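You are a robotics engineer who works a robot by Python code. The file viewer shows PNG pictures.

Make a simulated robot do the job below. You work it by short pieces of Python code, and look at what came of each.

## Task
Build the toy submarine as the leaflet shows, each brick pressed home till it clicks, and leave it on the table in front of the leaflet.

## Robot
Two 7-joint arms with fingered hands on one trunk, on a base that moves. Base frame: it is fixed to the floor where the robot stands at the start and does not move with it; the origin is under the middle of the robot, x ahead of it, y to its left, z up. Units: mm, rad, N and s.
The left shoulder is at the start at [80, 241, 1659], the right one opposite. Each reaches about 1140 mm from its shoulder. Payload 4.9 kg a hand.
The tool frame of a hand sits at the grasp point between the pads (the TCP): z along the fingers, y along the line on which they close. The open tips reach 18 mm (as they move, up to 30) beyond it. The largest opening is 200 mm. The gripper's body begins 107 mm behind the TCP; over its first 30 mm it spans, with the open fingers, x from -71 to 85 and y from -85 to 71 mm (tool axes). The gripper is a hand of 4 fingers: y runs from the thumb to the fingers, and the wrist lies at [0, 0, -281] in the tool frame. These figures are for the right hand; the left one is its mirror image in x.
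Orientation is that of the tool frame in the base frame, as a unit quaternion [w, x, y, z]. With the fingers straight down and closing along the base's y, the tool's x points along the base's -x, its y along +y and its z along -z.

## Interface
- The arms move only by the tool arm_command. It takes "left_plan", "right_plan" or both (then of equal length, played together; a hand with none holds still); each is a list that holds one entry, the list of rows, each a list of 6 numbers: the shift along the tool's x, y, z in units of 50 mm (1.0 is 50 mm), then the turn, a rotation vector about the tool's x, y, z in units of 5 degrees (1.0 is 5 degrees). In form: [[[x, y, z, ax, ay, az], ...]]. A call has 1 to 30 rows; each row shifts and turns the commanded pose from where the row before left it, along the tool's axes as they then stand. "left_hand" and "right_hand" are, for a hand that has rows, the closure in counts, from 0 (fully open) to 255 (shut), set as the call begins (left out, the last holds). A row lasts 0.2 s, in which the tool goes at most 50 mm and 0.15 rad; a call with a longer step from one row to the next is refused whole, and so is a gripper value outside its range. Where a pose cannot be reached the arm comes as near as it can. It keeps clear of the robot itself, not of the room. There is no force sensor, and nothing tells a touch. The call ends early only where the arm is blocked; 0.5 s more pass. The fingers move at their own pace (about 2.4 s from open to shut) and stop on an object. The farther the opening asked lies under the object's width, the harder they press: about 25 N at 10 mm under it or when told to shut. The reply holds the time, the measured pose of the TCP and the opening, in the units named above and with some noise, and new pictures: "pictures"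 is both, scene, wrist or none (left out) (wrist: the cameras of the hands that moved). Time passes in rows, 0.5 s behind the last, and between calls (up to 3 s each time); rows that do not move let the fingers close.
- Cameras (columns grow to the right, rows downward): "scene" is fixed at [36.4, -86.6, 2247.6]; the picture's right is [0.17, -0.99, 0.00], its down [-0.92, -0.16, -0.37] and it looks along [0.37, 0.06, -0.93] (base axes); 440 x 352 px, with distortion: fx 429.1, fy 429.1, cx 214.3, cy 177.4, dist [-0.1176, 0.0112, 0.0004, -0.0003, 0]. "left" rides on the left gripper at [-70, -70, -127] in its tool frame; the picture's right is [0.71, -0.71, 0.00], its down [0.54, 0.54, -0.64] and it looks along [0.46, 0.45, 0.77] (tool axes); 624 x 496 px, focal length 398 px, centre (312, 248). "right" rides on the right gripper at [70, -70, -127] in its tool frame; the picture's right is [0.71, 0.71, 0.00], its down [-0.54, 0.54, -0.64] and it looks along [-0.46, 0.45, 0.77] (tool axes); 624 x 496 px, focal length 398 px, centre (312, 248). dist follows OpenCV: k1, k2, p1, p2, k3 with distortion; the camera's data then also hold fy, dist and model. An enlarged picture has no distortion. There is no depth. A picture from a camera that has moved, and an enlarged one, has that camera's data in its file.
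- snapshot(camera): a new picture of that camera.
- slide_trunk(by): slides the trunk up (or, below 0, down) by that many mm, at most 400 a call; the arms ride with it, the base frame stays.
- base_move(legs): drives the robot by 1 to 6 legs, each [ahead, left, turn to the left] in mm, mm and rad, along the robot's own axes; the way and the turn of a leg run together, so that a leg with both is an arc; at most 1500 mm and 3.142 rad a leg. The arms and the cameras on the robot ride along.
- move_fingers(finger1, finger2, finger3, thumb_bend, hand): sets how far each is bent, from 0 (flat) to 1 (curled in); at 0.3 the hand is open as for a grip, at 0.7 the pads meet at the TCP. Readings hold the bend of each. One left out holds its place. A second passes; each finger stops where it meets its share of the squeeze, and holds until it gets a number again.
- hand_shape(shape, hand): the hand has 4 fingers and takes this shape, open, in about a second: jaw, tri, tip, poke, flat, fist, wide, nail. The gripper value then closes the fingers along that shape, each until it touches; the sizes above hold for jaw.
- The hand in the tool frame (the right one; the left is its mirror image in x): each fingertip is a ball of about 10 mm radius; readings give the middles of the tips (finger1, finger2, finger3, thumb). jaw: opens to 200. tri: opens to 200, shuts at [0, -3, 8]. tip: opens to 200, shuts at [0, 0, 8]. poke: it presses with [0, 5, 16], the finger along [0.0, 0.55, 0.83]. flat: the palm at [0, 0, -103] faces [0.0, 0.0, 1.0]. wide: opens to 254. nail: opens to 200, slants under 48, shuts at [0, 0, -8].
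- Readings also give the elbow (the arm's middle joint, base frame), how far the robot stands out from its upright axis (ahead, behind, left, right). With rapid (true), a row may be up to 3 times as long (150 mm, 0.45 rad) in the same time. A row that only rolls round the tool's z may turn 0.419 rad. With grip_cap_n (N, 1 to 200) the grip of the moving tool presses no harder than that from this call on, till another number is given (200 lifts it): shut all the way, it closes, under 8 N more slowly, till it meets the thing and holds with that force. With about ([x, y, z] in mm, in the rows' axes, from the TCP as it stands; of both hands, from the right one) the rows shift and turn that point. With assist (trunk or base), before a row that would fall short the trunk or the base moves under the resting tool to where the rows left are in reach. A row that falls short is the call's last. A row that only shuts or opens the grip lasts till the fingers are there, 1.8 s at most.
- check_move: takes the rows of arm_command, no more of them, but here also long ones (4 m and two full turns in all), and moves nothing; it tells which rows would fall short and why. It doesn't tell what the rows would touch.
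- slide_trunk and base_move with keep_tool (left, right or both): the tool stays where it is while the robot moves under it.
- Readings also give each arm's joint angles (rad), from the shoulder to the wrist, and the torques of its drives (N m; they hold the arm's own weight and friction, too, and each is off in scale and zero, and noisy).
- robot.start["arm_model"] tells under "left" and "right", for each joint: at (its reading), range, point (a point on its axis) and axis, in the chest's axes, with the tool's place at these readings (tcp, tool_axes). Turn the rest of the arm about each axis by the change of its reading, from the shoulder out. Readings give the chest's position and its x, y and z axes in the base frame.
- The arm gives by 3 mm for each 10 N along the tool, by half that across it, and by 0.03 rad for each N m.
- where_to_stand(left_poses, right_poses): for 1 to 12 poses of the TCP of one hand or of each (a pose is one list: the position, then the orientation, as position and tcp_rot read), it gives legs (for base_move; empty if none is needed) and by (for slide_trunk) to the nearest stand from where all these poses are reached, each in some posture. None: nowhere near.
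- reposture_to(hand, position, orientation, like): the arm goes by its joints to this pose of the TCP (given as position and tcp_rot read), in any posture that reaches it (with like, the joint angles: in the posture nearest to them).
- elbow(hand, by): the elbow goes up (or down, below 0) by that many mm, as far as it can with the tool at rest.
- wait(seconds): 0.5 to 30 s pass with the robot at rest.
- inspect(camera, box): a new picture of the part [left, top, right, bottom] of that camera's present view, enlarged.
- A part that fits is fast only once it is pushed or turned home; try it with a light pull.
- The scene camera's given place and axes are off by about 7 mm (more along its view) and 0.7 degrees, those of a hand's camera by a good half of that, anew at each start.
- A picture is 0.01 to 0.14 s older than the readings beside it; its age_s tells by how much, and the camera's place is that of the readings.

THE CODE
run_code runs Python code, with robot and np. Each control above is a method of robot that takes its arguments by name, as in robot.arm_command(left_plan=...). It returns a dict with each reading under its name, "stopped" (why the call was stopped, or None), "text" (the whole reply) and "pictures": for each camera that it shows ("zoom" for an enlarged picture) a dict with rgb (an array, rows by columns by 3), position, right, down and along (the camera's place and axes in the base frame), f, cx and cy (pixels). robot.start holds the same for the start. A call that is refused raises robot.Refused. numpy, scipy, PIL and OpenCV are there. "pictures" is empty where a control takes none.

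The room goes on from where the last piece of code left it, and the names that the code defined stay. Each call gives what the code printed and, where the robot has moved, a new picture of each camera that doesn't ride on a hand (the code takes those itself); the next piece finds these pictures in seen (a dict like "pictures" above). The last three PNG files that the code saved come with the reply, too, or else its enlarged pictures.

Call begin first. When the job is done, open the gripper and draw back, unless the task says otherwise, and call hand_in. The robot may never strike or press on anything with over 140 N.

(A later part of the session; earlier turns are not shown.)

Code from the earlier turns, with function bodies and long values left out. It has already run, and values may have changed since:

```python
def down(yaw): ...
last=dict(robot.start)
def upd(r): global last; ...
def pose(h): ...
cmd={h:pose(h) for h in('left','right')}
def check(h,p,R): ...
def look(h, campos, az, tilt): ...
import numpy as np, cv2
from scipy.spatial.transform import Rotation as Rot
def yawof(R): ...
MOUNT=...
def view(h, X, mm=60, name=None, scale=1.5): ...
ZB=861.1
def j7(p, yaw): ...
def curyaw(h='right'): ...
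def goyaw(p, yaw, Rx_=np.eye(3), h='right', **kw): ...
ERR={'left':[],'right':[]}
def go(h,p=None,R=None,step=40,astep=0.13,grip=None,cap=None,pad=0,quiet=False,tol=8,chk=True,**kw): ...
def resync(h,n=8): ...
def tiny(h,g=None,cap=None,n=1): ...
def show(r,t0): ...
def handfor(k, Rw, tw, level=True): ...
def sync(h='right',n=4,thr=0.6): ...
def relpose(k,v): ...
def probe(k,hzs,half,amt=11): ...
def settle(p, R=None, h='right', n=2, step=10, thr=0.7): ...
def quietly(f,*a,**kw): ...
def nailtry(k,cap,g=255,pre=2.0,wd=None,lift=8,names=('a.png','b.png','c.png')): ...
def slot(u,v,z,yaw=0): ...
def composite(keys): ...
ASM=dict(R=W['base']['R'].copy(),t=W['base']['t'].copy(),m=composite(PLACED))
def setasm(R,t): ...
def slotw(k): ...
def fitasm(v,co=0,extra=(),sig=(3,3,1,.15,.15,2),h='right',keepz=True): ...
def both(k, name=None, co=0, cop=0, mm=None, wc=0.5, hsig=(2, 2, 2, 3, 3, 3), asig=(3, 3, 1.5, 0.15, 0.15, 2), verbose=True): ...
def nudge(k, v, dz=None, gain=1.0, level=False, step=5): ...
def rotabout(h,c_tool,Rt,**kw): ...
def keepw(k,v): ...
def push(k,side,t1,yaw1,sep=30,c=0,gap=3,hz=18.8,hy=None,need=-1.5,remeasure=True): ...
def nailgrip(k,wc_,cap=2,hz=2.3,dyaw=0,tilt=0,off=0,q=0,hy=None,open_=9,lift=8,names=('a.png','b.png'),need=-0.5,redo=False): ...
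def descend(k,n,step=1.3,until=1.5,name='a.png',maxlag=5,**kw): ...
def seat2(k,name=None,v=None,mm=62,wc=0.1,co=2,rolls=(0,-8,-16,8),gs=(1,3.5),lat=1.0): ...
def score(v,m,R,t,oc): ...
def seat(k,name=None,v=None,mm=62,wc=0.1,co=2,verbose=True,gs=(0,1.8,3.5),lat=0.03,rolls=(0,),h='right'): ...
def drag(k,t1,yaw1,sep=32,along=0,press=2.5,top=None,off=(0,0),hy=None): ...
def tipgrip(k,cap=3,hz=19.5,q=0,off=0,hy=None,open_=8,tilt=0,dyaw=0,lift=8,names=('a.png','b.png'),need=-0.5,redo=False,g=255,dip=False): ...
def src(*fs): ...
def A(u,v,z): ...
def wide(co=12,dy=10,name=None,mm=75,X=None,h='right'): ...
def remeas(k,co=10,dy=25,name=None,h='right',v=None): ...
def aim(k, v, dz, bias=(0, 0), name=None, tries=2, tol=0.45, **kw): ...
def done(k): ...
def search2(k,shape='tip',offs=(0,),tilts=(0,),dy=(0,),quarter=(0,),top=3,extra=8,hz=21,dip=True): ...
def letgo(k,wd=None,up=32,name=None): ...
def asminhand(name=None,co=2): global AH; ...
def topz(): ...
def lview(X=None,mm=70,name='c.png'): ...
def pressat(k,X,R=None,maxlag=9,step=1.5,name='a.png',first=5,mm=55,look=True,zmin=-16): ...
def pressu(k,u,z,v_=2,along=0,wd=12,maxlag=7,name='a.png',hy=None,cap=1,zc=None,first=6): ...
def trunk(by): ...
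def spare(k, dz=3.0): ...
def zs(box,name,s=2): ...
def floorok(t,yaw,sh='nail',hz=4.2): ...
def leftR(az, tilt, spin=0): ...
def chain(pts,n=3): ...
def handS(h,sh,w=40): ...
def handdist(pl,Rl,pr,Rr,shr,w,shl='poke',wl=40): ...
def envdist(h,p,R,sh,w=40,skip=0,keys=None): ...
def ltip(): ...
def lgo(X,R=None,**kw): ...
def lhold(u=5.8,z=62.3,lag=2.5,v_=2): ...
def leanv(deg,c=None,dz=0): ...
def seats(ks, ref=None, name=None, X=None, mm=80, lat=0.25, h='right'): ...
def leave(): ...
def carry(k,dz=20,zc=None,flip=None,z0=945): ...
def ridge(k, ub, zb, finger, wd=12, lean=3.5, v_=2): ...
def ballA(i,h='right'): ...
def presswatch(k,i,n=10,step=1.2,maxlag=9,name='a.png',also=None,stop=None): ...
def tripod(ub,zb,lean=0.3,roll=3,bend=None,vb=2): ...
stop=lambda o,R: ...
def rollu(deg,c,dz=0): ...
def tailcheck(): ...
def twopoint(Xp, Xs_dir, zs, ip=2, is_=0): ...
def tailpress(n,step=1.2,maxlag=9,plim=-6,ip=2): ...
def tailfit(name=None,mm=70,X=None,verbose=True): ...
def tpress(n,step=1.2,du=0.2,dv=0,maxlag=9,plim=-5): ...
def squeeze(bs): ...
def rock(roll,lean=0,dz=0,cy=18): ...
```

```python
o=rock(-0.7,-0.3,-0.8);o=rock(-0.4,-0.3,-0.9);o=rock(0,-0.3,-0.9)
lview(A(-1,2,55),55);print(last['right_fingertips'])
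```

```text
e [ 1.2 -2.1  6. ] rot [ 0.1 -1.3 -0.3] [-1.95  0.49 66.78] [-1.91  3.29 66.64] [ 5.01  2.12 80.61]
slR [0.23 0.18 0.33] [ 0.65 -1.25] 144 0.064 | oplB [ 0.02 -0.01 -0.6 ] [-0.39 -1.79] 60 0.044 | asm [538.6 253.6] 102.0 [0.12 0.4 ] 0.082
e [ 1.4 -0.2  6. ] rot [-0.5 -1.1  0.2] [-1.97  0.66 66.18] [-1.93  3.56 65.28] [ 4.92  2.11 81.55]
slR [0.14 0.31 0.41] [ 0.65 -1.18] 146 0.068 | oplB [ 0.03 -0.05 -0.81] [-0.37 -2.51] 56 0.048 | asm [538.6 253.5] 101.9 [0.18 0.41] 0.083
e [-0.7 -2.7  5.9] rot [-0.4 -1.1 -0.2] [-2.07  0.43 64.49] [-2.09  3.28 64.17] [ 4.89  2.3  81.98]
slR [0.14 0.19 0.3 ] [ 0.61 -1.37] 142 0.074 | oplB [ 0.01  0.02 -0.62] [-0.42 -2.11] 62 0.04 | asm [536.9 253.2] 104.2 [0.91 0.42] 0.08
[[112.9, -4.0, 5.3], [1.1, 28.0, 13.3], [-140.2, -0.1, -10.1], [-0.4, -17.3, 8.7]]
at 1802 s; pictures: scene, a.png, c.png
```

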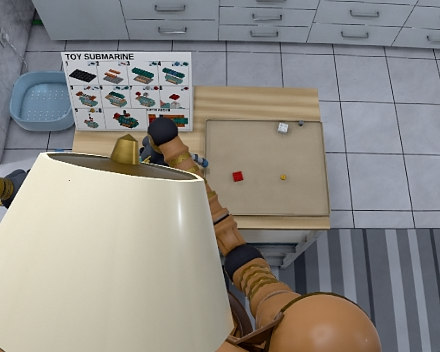

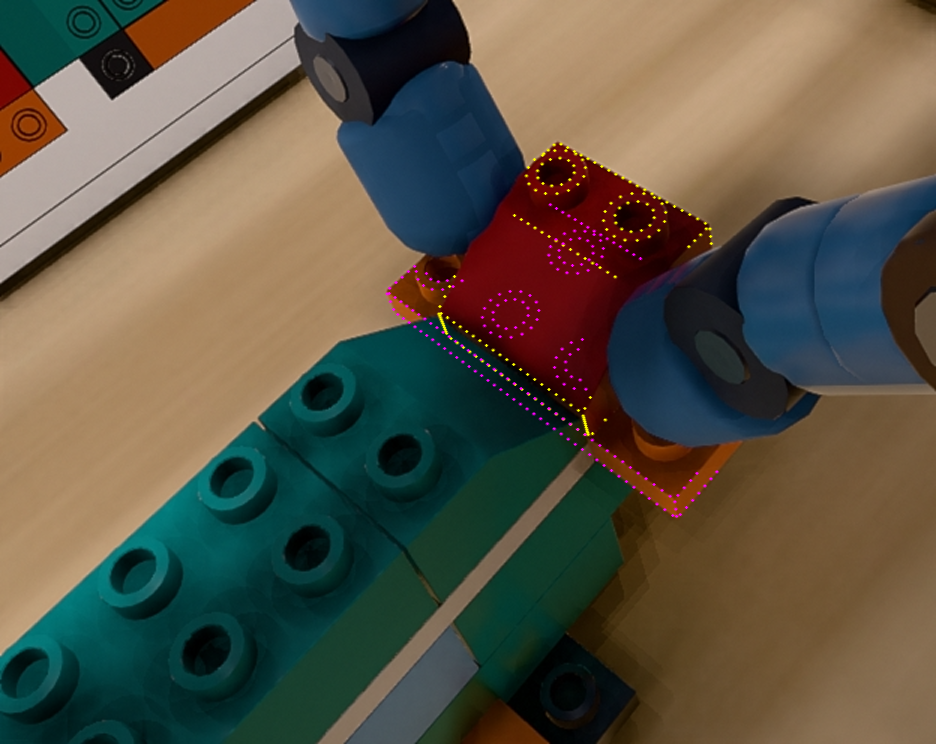

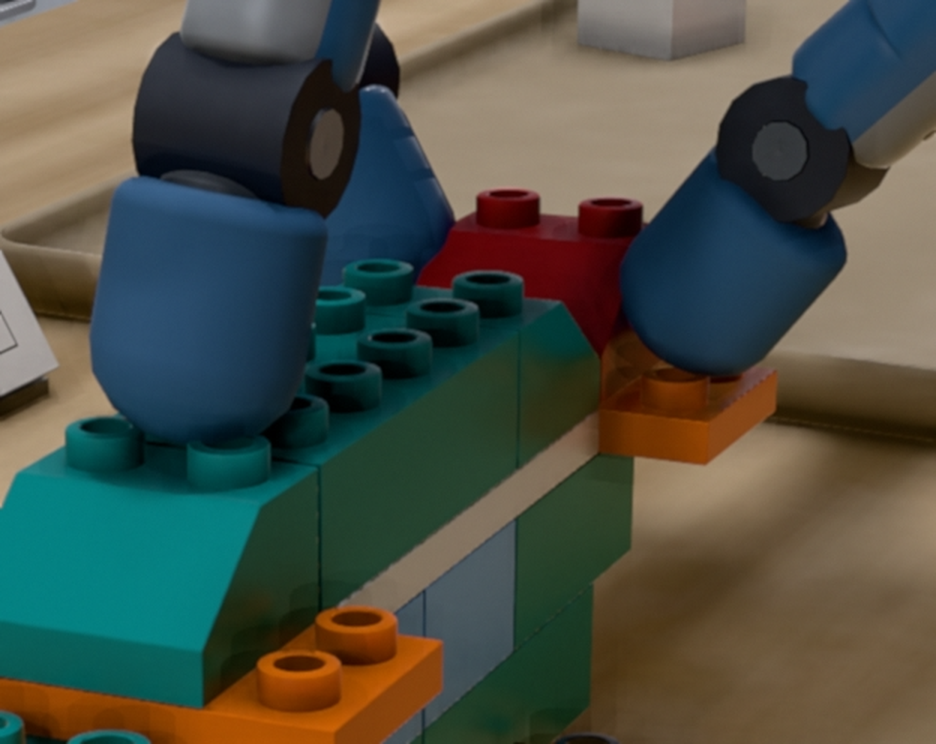

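```python
go('right',cmd['right'][0]+[0,0,3],quiet=True,tol=30)
upd(robot.move_fingers(finger2=0.58,thumb_bend=0.58,hand='right'));print(last['right_fingertips'])
tailcheck()
```

```text
[[112.3, -0.7, 6.7], [0.7, 37.5, 12.8], [-140.2, -0.1, -10.1], [-0.2, -43.7, 8.6]]
asm [540.76 249.23 861.25] 102.29 [-0.19  0.07] 1221 0.108 sc 0.94
ref [541.04 249.25 861.36] 102.31 [-0.18  0.08] 629 0.081
   slR e [0.27 0.09 0.19] yaw -0.08 tilt [ 0.71 -1.72] 200 0.062 [0.24 0.29 0.25]
  oplB e [ 0.14  0.04 -0.21] yaw -0.09 tilt [-0.21 -1.09] 220 0.047 [0.25 0.31 0.22]
   slB e [ 0.04 -0.03 -0.07] yaw -0.05 tilt [-0.02 -0.07] 221 0.056 [0.24 0.17 0.2 ]
at 1806 s; pictures: scene, b.png, c.png
```

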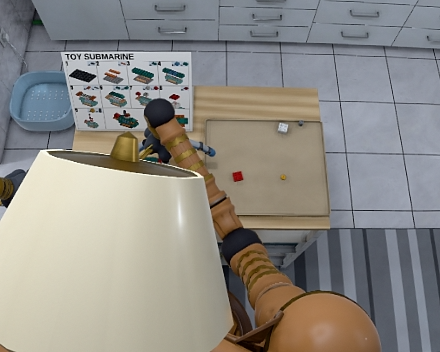

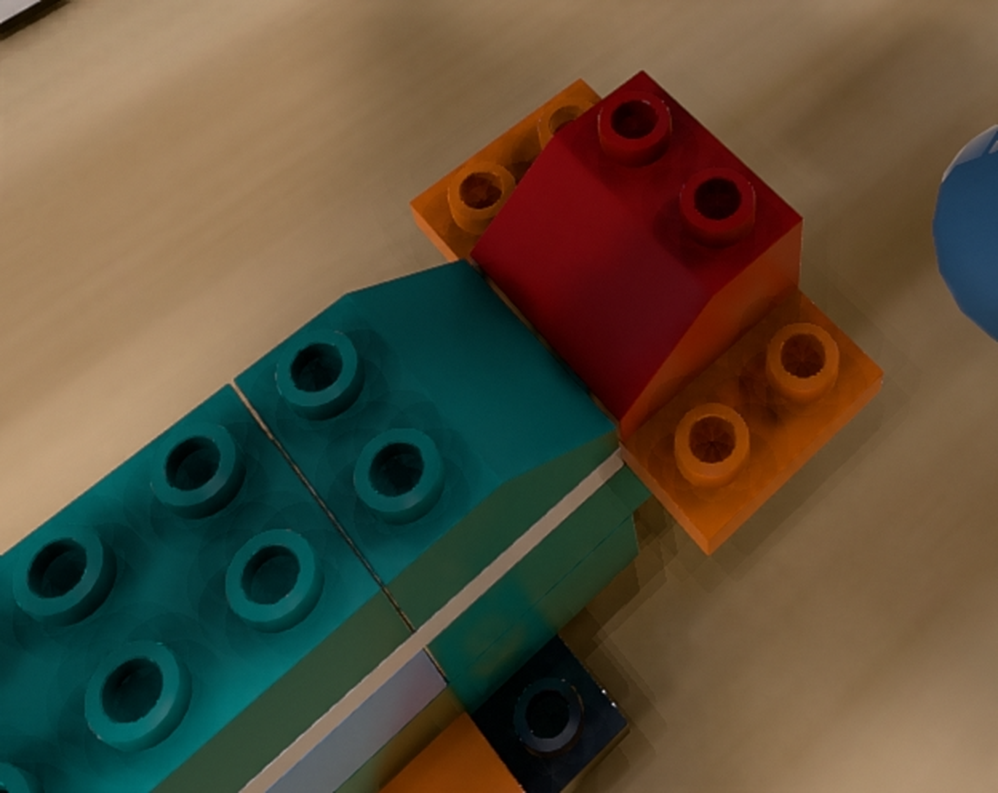

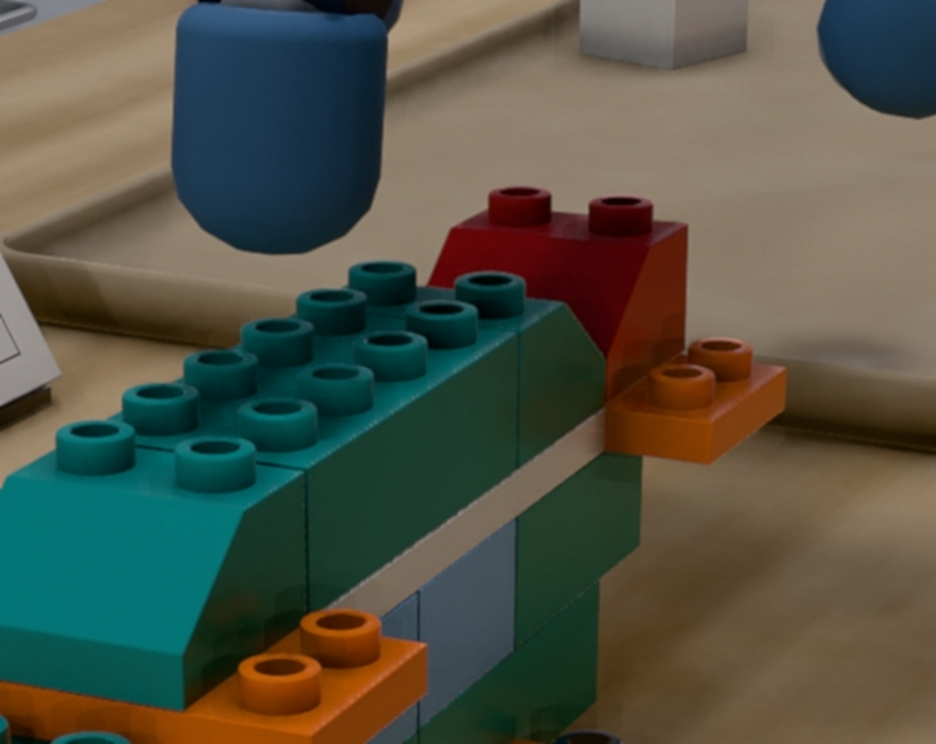

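```python
a=view('right',A(-1.6,3,52),22);b=view('left',A(-1.6,3,54),20)
def gam(im,g=0.55):return (255*(im/255.)**g).astype(np.uint8)
from PIL import Image
for v,n in((a,'a.png'),(b,'b.png')):
    Image.fromarray(gam(v['rgb'][::-1,::-1])).resize((1248,992),Image.LANCZOS).save(n)
print(a['f'],np.linalg.norm(a['position']-A(-1,3,52)),b['f'],np.linalg.norm(b['position']-A(-1,3,52)))
```

```text
2390.7 192.31844863529102 2390.7 512.8545660603975
at 1806 s; pictures: a.png, b.png
```

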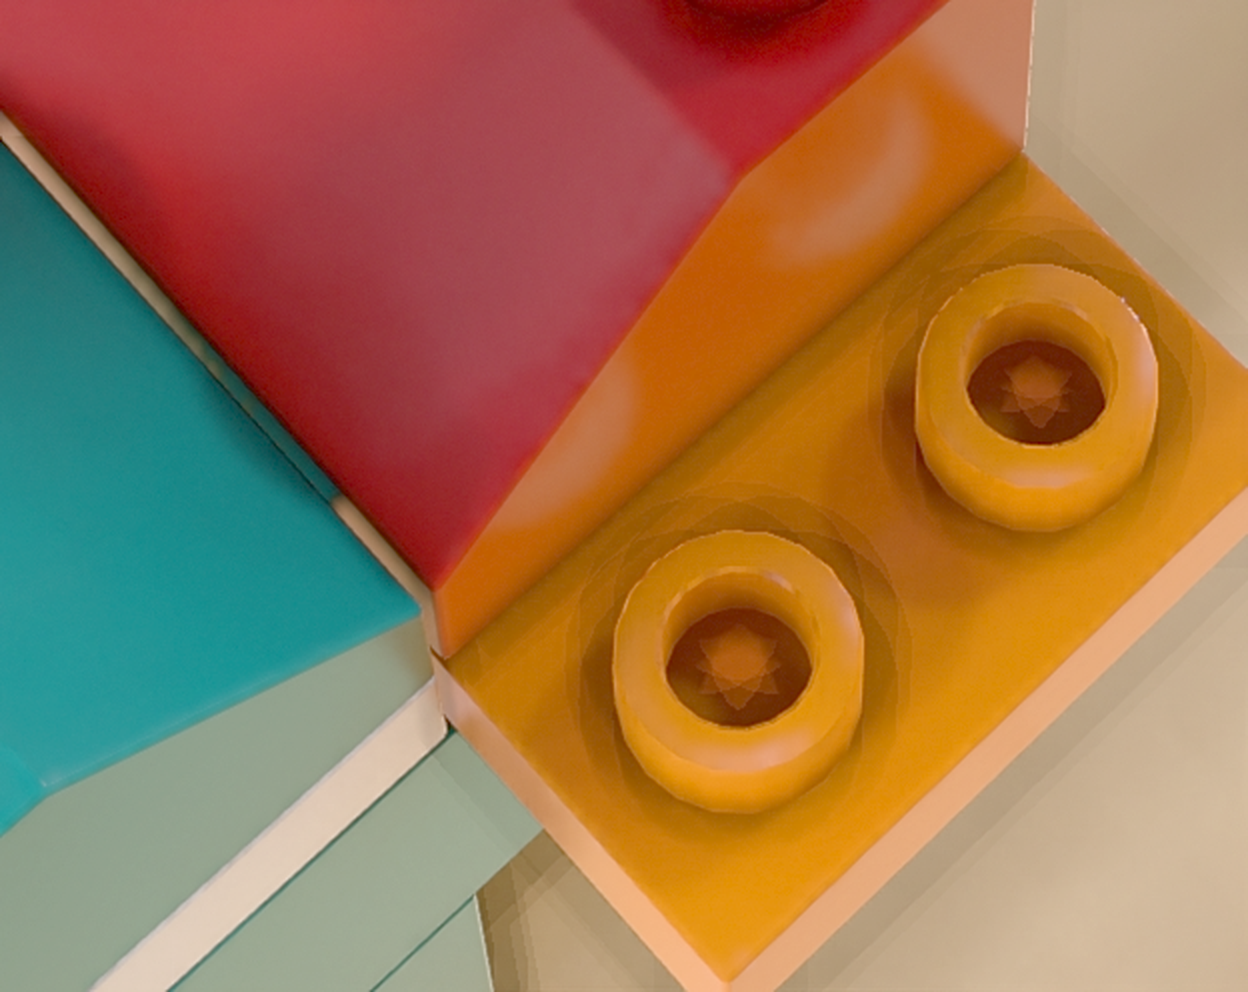

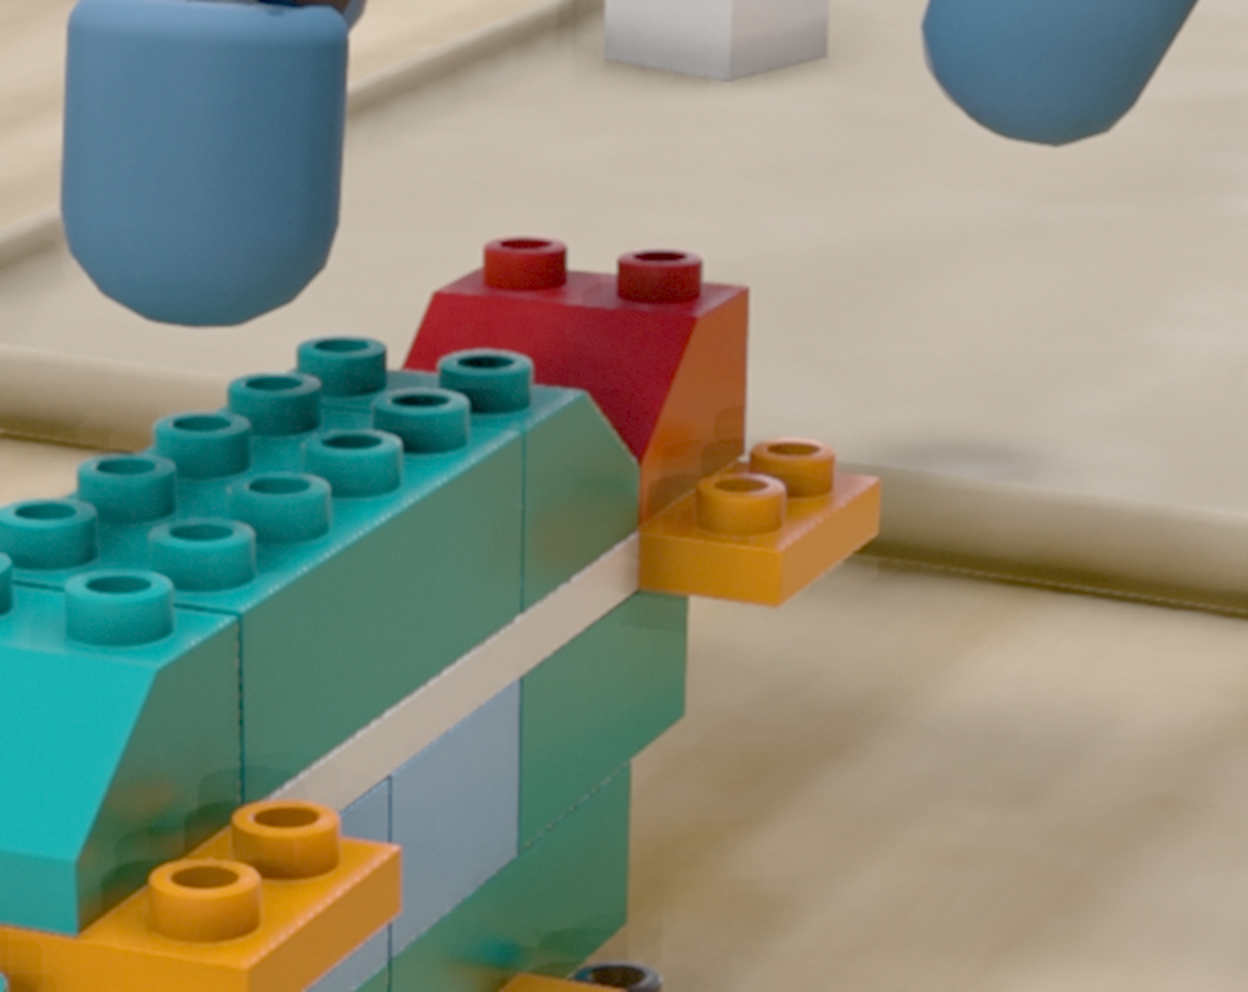

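```python
tiny('right',cap=30)
go('right',A(2,2,125),down(yawof(ASM['R'])-180),quiet=True)
upd(robot.move_fingers(finger1=0.575,finger2=0.1,finger3=0.52,thumb_bend=0.1,hand='right'));upd(robot.wait(seconds=3));print(last['right_fingertips'])
Xp=A(-1.12,2.35,72.2);p,R=twopoint(Xp,A(5,2,81),81.8+1.5)
go('right',p+[0,0,20],R,step=20,quiet=True);settle(p+[0,0,6],R)
o=tailfit('a.png');print(ballA(2),ballA(0));lview(A(-1,2,55),55)
```

```text
[[42.2, -0.1, 7.5], [-0.2, 136.6, -9.2], [-55.1, -0.2, 8.2], [-0.1, -138.7, -11.1]]
slR [0.27 0.11 0.05] [0.56 1.09] 79 0.058 | oplB [-0.05 -0.01 -0.54] [-0.34 -1.26] 200 0.056 | asm [540.1 249.3] 102.3 [0.04 0.16] 0.074
[-1.13  2.23 78.96] [ 4.9   1.87 90.23]
at 1813 s; pictures: scene, a.png, c.png
```

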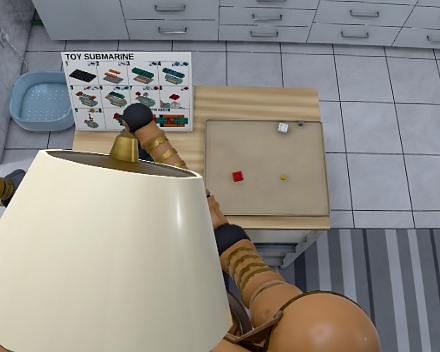

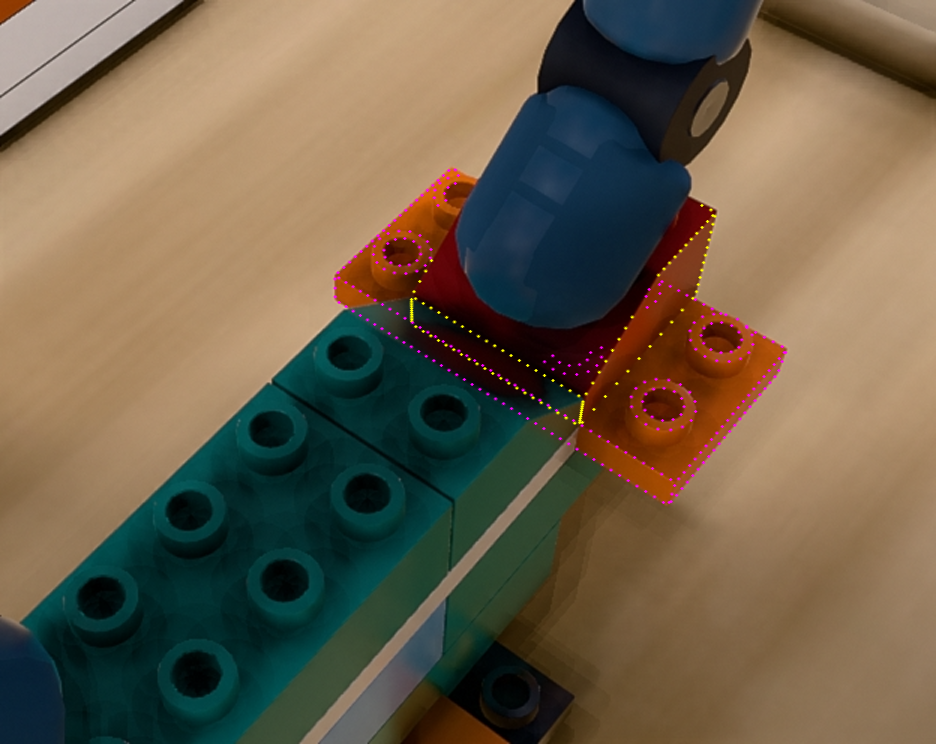

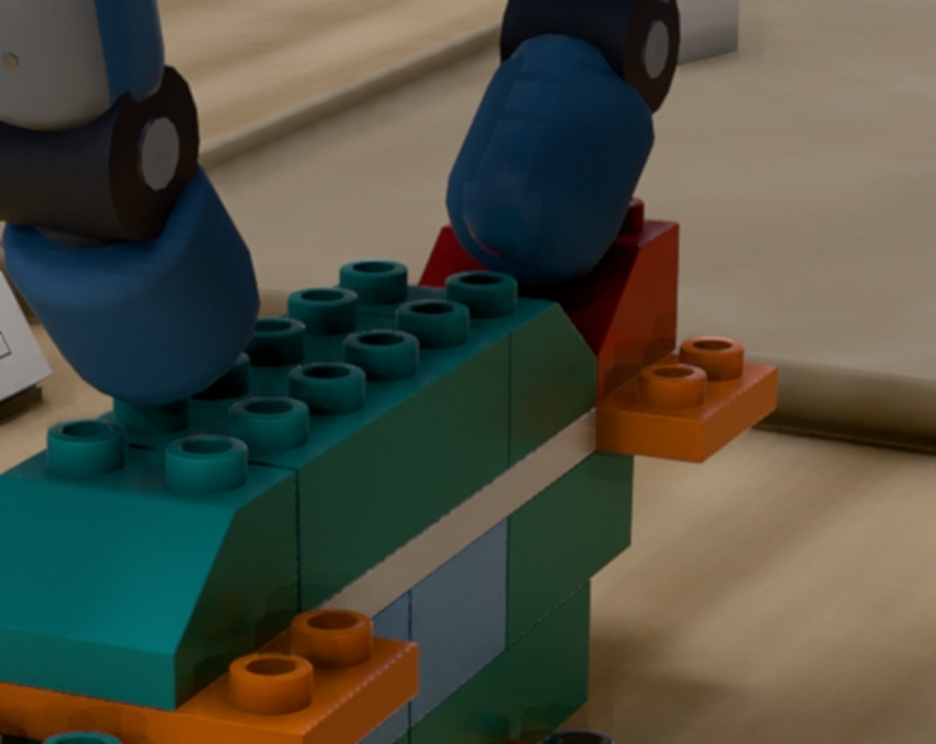

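```python
go('right',cmd['right'][0]+ASM['R']@np.array([1,2,-5]),quiet=True)
def vpress(n,step=1.2,du=0.0,maxlag=9,plim=-4):
    for j in range(n):
        go('right',cmd['right'][0]+ASM['R']@np.array([du,0,-step]),quiet=True,pad=1,tol=30);e=ASM['R'].T@(pose('right')[0]-cmd['right'][0]);lag=e[2]
        print('e',e.round(1),'rot',(ASM['R'].T@ERR['right'][-1][3:]).round(1),ballA(2),ballA(0));o=tailfit('a.png')
        if lag>maxlag or o['oplB'][1][1]<plim or abs(o['asm']).max()>3.5:break
    lview(A(-1,2,55),45)
vpress(8,1.3,maxlag=6)
```

```text
e [ 0.  -0.7 -0.3] rot [-0.2 -0.1  0.1] [-1.07  2.33 71.46] [ 4.96  1.97 82.73]
slR [-0.03 -0.11 -0.3 ] [ 0.12 -1.06] 51 0.049 | oplB [-0.05 -0.02 -0.53] [-0.33 -1.22] 210 0.059 | asm [540.8 250.1] 102.3 [0.04 0.16] 0.071
e [ 0.7 -1.5  0.3] rot [-0.2 -0.   0.1] [-1.06  2.34 70.83] [ 4.97  1.98 81.98]
slR [-0.31 -0.17 -0.53] [ 0.39 -0.92] 51 0.044 | oplB [-0.05  0.   -0.49] [-0.34 -1.14] 207 0.053 | asm [540.7 249.3] 102.3 [-0.03  0.21] 0.068
e [ 0.5 -1.   1.4] rot [-0.2 -0.1  0.1] [-1.02  2.36 70.56] [ 5.01  1.99 81.83]
slR [ 0.16 -0.01 -0.12] [-0.76  1.91] 47 0.041 | oplB [-0.06 -0.   -0.53] [-0.37 -1.19] 208 0.059 | asm [540.5 248.8] 102.3 [-0.05  0.24] 0.071
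e [ 1.  -1.8  2.8] rot [-0.3 -0.4  0.1] [-0.96  2.29 70.35] [ 5.09  1.92 80.52]
slR [ 0.17 -0.   -0.13] [-0.61  1.64] 50 0.031 | oplB [-0.05 -0.01 -0.53] [-0.33 -1.26] 207 0.047 | asm [540.9 249.2] 102.3 [0.01 0.21] 0.069
e [ 0.4 -0.2  1.7] rot [-0.1 -0.3  0.2] [-1.02  2.41 68.09] [ 5.05  2.06 79.83]
slR [ 0.06 -0.03 -0.26] [-0.38  1.46] 50 0.029 | oplB [-0.07  0.   -0.48] [-0.35 -1.16] 206 0.055 | asm [540.1 249.3] 102.2 [0.02 0.28] 0.069
e [ 0.3 -0.7  2.9] rot [-0.3 -0.6  0.1] [-0.89  2.3  67.89] [ 5.02  1.95 79.06]
slR [ 0.05 -0.02 -0.33] [-0.22  1.2 ] 45 0.041 | oplB [-0.06  0.01 -0.47] [-0.35 -1.2 ] 207 0.05 | asm [540.1 249.5] 102.2 [-0.    0.25] 0.073
e [ 2.1 -0.7  5.9] rot [-0.3 -0.7  0.3] [-1.07  2.39 68.88] [ 4.97  2.01 78.98]
slR [ 0.16  0.02 -0.29] [-0.13  1.02] 50 0.046 | oplB [-0.07  0.01 -0.52] [-0.35 -1.19] 208 0.056 | asm [539.6 249.7] 102.3 [0.09 0.29] 0.074
e [ 0.7 -1.2  8.8] rot [-0.2 -0.2  0.2] [-0.95  2.23 69.64] [ 4.97  1.92 81.18]
slR [-0.03 -0.05 -0.28] [0.08 0.07] 46 0.037 | oplB [-0.07  0.02 -0.46] [-0.39 -1.15] 208 0.049 | asm [539.4 250.5] 102.2 [0.14 0.31] 0.07
at 1820 s; pictures: scene, a.png, c.png
```

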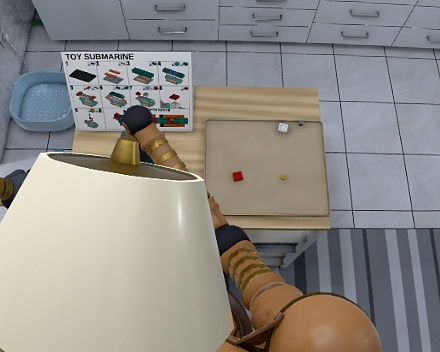

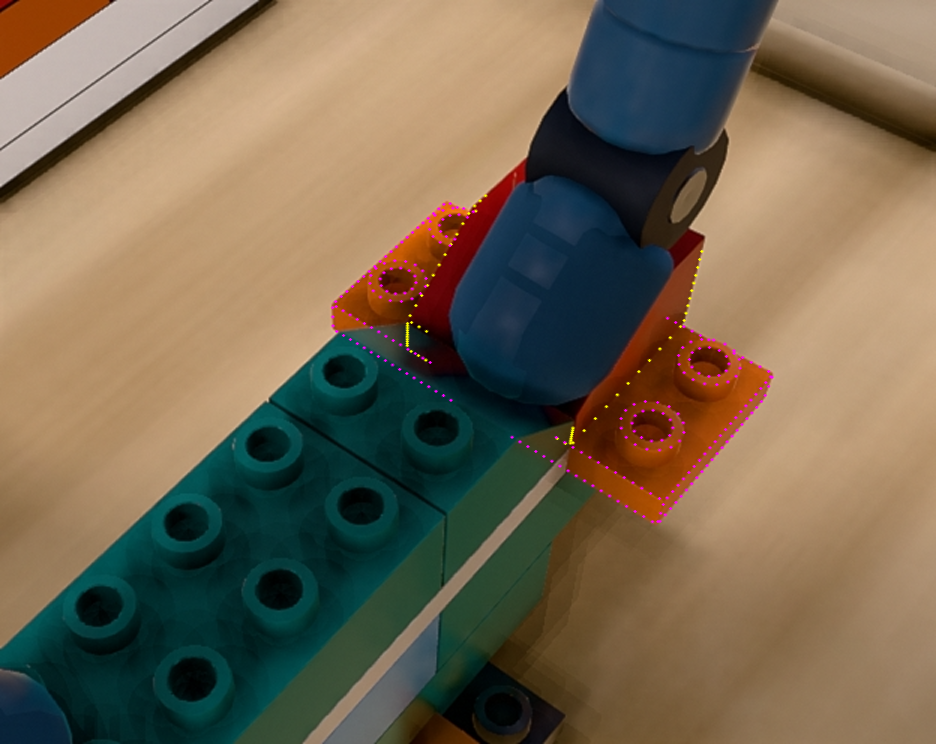

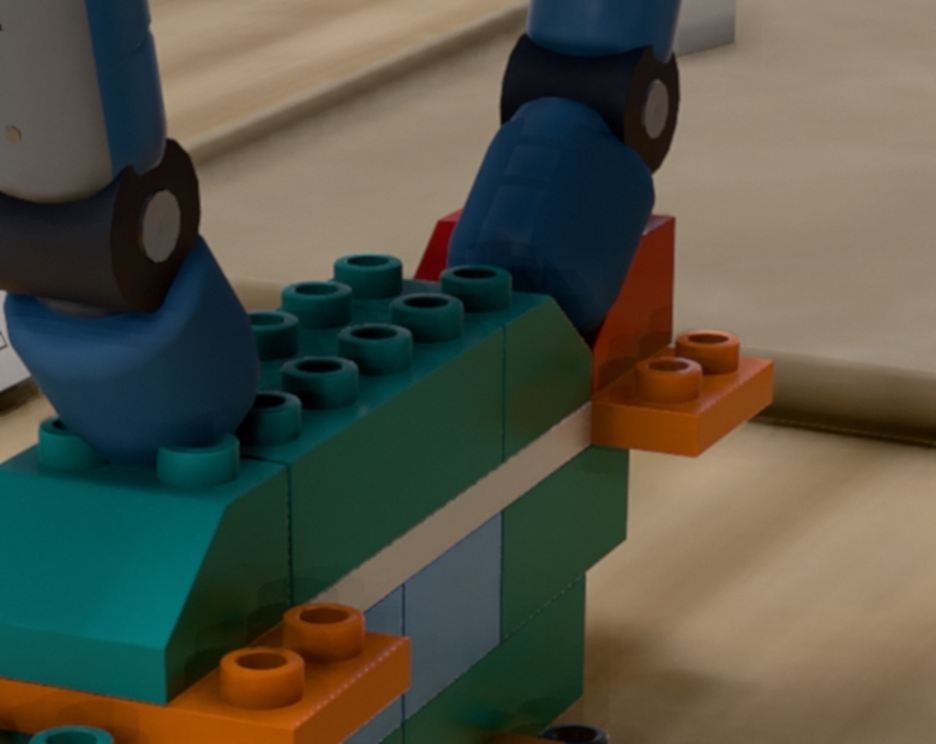

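```python
vpress(3,1.3,maxlag=11.5)
go('right',cmd['right'][0]+[0,0,40],step=48,quiet=True,tol=30)
go('right',A(0,2,135),down(yawof(ASM['R'])-180),quiet=True)
upd(robot.move_fingers(finger1=0.3,finger2=0.55,finger3=0.0,thumb_bend=0.55,hand='right'));upd(robot.wait(seconds=2))
def tailcheck():
    go('right',A(-3.6,2,106),down(yawof(ASM['R'])-180),quiet=True,pad=1)
    wide(co=6,dy=3,X=A(0,2,55))
    v=seats(['slR','oplB','slB','t23a'],ref=['base','tileA','tileB','t24b','blueA','wpl','slB'],name='b.png',X=A(-0.5,2,52),mm=65,lat=0.3)
    a=view('right',A(-1.6,3,52),22);Image.fromarray(gam(a['rgb'][::-1,::-1])).resize((1248,992),Image.LANCZOS).save('a.png')
    lview(A(-1,2,55),40)
tailcheck()
```

```text
e [ 0.6 -1.4  8. ] rot [-0.5 -0.9  0.2] [-1.08  2.31 69.13] [ 4.9   1.98 80.26]
slR [ 0.05  0.02 -0.14] [0.39 0.8 ] 44 0.041 | oplB [-0.06 -0.01 -0.47] [-0.32 -1.2 ] 202 0.055 | asm [540.  248.8] 102.1 [-0.12  0.19] 0.077
e [ 2.2 -1.9  9. ] rot [-0.5 -1.1  0.3] [-0.98  1.96 68.74] [ 5.12  1.98 80.87]
slR [ 0.03 -0.07 -0.36] [-0.42  1.34] 48 0.041 | oplB [-0.07 -0.01 -0.48] [-0.35 -1.16] 205 0.052 | asm [540.4 249.7] 102.2 [0.11 0.28] 0.077
e [ 1.1 -3.6 10.9] rot [-0.7 -0.1  0.6] [-0.92  2.33 68.11] [ 4.99  1.97 81.29]
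slR [0.09 0.09 0.38] [0.07 1.82] 64 0.038 | oplB [-0.11  0.   -0.48] [-0.41 -1.16] 179 0.047 | asm [539.5 250. ] 100.7 [-0.03  0.21] 0.078
asm [538.63 249.33 860.99] 100.70 [-0.06  0.18] 1151 0.11 sc 0.94
ref [539.14 249.58 861.27] 100.75 [0.04 0.17] 618 0.064
   slR e [0.14 0.11 0.25] yaw -0.06 tilt [ 0.74 -1.45] 203 0.056 [0.24 0.29 0.24]
  oplB e [ 0.06  0.08 -0.03] yaw -0.14 tilt [-0.17 -0.98] 218 0.052 [0.24 0.31 0.21]
   slB e [ 0.03 -0.01 -0.02] yaw -0.06 tilt [-0.01 -0.09] 223 0.04 [0.21 0.14 0.19]
  t23a e [-0.04  0.06 -1.46] yaw 0.07 tilt [1.2  0.46] 54 0.026 [1.15 0.57 0.35]
at 1828 s; pictures: scene, b.png, a.png, c.png
```

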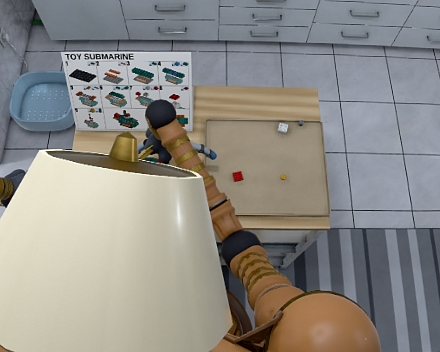

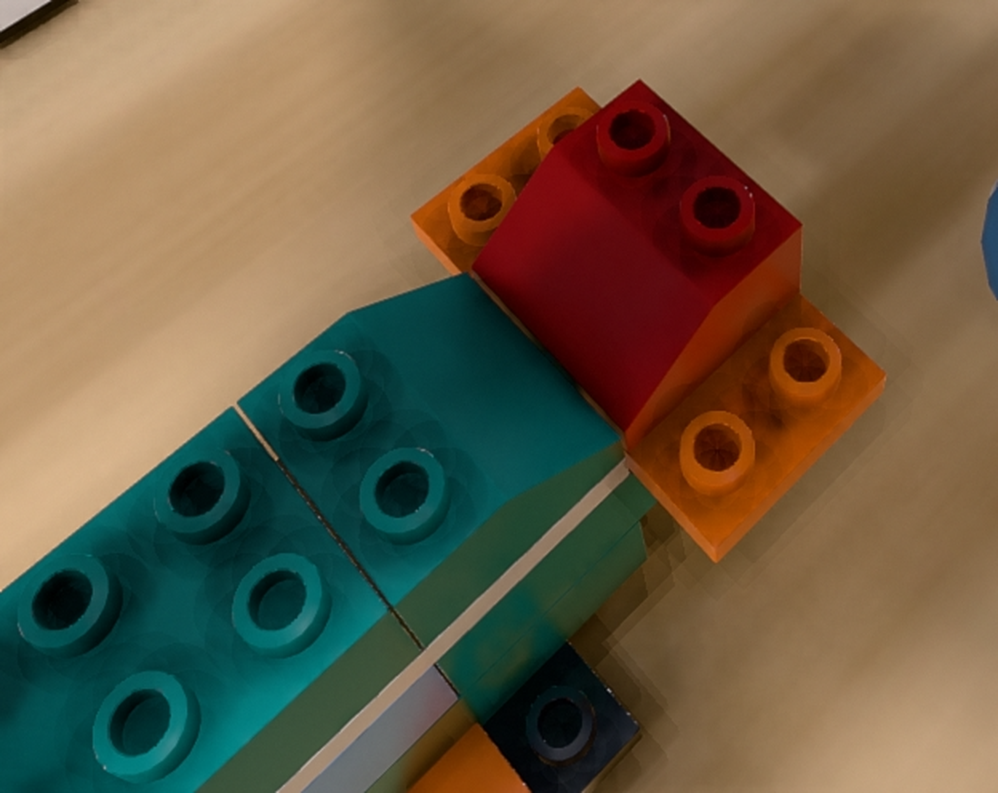

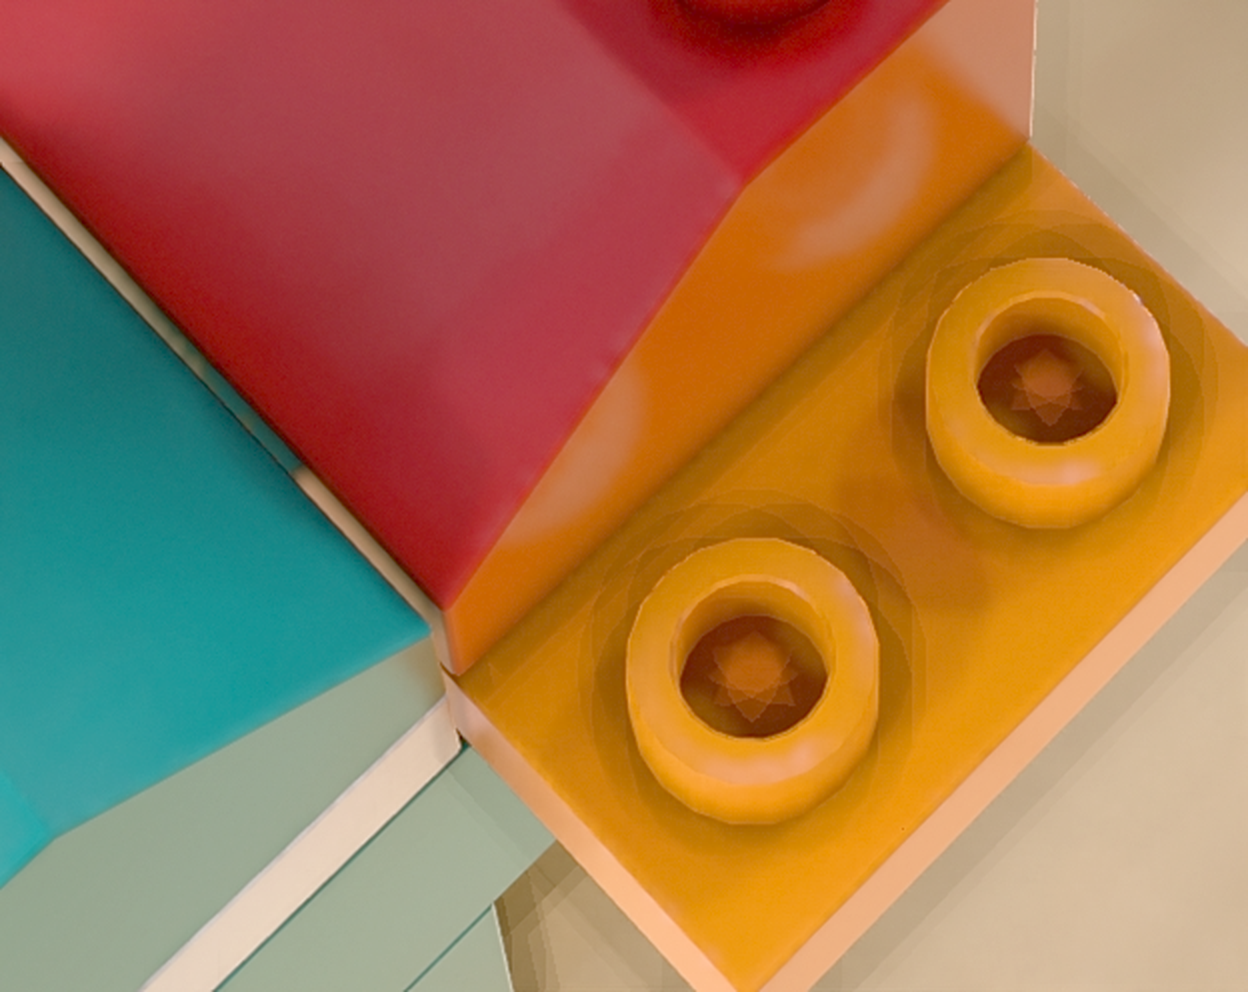

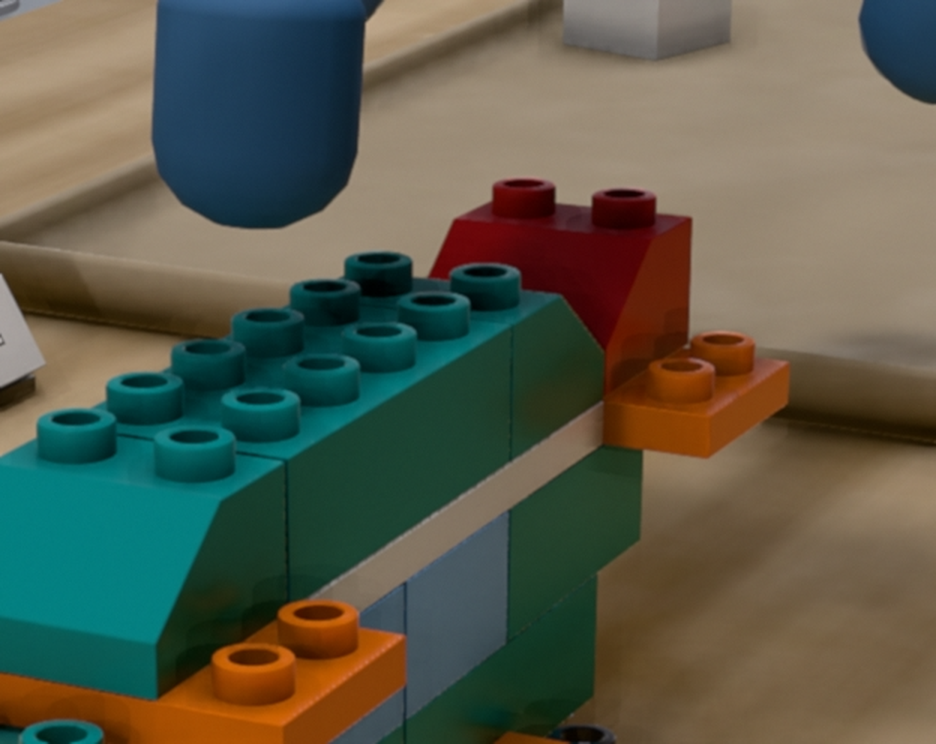

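```python
def campose(C,X,tilt=0):
    # hand (nearly) down with the right camera at C, turned toward X; tilt lifts the view
    d=(X-C)[:2];az=np.degrees(np.arctan2(d[1],d[0]));a0=(down(0)@MOUNT['right'][1])[:,2];yaw=az-np.degrees(np.arctan2(a0[1],a0[0]))
    ax=np.array([np.sin(np.radians(az)),-np.cos(np.radians(az)),0]);R=Rot.from_rotvec(ax*np.radians(tilt)).as_matrix()@down(yaw)
    return C-R@MOUNT['right'][0],R,yaw
for tl,C in((0,A(-1.5,2+15,175)),(20,A(-1.5,2+15,140)),(30,A(-1.5,2+15,120))):
    p,R,yaw=campose(C,A(-1.5,2,51),tl);print(tl,p,yaw,[(p+R@np.array(f))[2]-ZB for f in last['right_fingertips']],p+R@[0,0,-281]);print(check('right',p,R))
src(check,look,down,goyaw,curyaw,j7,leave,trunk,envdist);print(last['right_joint angles'],curyaw())
```

```text
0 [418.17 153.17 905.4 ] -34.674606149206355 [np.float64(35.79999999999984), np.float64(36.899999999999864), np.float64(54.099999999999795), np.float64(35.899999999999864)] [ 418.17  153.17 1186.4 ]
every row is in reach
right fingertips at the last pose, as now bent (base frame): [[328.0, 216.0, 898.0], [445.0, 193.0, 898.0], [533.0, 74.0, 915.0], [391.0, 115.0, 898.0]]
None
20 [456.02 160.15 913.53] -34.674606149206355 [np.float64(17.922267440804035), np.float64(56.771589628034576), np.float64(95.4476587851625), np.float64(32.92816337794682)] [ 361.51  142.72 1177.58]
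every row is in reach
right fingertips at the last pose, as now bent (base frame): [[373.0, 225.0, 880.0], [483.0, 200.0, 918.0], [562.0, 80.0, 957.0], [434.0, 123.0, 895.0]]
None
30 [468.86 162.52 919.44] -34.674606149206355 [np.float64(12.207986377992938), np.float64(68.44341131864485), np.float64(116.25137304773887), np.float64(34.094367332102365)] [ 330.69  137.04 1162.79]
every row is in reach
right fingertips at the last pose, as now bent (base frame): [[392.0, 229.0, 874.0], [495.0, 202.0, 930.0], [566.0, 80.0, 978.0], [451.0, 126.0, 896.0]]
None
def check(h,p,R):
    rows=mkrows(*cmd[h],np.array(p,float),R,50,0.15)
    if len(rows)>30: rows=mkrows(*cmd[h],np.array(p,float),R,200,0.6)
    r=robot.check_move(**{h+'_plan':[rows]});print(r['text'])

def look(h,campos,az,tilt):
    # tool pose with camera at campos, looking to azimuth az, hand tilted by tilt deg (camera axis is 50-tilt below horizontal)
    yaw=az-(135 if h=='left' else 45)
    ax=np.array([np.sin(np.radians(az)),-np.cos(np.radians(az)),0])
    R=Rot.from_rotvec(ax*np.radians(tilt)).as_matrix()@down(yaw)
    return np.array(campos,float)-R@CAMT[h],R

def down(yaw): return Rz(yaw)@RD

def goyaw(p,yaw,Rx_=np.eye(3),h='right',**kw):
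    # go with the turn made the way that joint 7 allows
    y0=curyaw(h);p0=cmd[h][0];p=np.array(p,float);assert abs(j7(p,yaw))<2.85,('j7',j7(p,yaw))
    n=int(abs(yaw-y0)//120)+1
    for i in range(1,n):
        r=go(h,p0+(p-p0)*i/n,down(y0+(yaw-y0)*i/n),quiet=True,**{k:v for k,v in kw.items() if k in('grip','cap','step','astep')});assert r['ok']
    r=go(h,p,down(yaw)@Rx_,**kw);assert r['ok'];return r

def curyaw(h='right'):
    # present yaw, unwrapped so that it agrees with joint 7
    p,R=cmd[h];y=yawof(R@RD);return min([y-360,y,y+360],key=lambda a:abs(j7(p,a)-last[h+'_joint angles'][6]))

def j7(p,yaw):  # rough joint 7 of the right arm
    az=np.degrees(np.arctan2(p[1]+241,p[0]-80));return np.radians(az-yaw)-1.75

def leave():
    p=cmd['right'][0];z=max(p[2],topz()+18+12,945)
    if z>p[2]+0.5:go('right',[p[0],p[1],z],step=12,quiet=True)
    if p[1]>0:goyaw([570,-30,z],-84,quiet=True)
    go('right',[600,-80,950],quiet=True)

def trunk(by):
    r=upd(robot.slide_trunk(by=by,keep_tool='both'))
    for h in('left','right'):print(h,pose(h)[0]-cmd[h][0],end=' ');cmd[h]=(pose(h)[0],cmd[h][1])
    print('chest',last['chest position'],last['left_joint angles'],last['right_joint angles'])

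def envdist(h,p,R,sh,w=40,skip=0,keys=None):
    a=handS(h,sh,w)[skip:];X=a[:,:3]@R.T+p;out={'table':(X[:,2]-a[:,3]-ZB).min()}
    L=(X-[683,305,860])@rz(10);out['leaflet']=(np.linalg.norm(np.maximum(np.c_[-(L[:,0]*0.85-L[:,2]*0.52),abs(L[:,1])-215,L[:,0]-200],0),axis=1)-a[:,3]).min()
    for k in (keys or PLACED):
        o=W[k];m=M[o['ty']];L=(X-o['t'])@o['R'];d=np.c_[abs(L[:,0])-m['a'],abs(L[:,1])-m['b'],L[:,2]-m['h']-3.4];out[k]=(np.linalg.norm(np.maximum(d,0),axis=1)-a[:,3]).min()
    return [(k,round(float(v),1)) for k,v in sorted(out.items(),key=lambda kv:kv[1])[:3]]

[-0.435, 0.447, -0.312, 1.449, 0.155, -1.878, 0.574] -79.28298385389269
at 1828 s; pictures: scene
```

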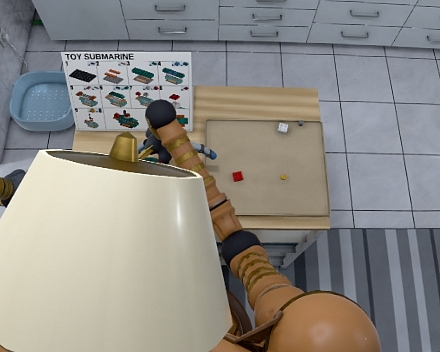

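```python
p,R,yaw=campose(A(-1.3,2+15,155),A(-1.3,2,51),15)
go('right',[p[0],p[1],972],R,quiet=True);go('right',p,quiet=True,pad=2)
v=seats(['slR','oplB','slB','t23a','wpl'],ref=['base','tileA','tileB','t24b','blueA','wpl','slB','t24a'],X=A(0,2,45),mm=62,lat=0.3)
Image.fromarray(gam(v['rgb'][::-1,::-1],0.7)).resize((1248,992),Image.LANCZOS).save('b.png')
a=view('right',A(-1.6,3,53),22);Image.fromarray(gam(a['rgb'][::-1,::-1])).resize((1248,992),Image.LANCZOS).save('a.png')
```

```text
ref [539.25 250.34 862.11] 100.86 [0.09 0.14] 541 0.081
   slR e [-0.   -0.08 -0.18] yaw -0.34 tilt [ 0.88 -0.87] 197 0.058 [0.09 0.19 0.16]
  oplB e [ 0.26  0.05 -0.34] yaw -0.06 tilt [-0.06 -0.97] 201 0.066 [0.27 0.22 0.49]
   slB e [0.02 0.11 0.01] yaw 0.06 tilt [ 0.02 -0.23] 215 0.065 [0.1  0.18 0.16]
  t23a e [ 0.09  0.   -0.27] yaw -0.10 tilt [ 1.32 -0.28] 52 0.015 [0.35 0.43 0.71]
   wpl e [ 0.06  0.03 -0.85] yaw -0.02 tilt [3.15 0.22] 86 0.066 [0.64 0.42 1.95]
at 1831 s; pictures: scene, b.png, a.png
```

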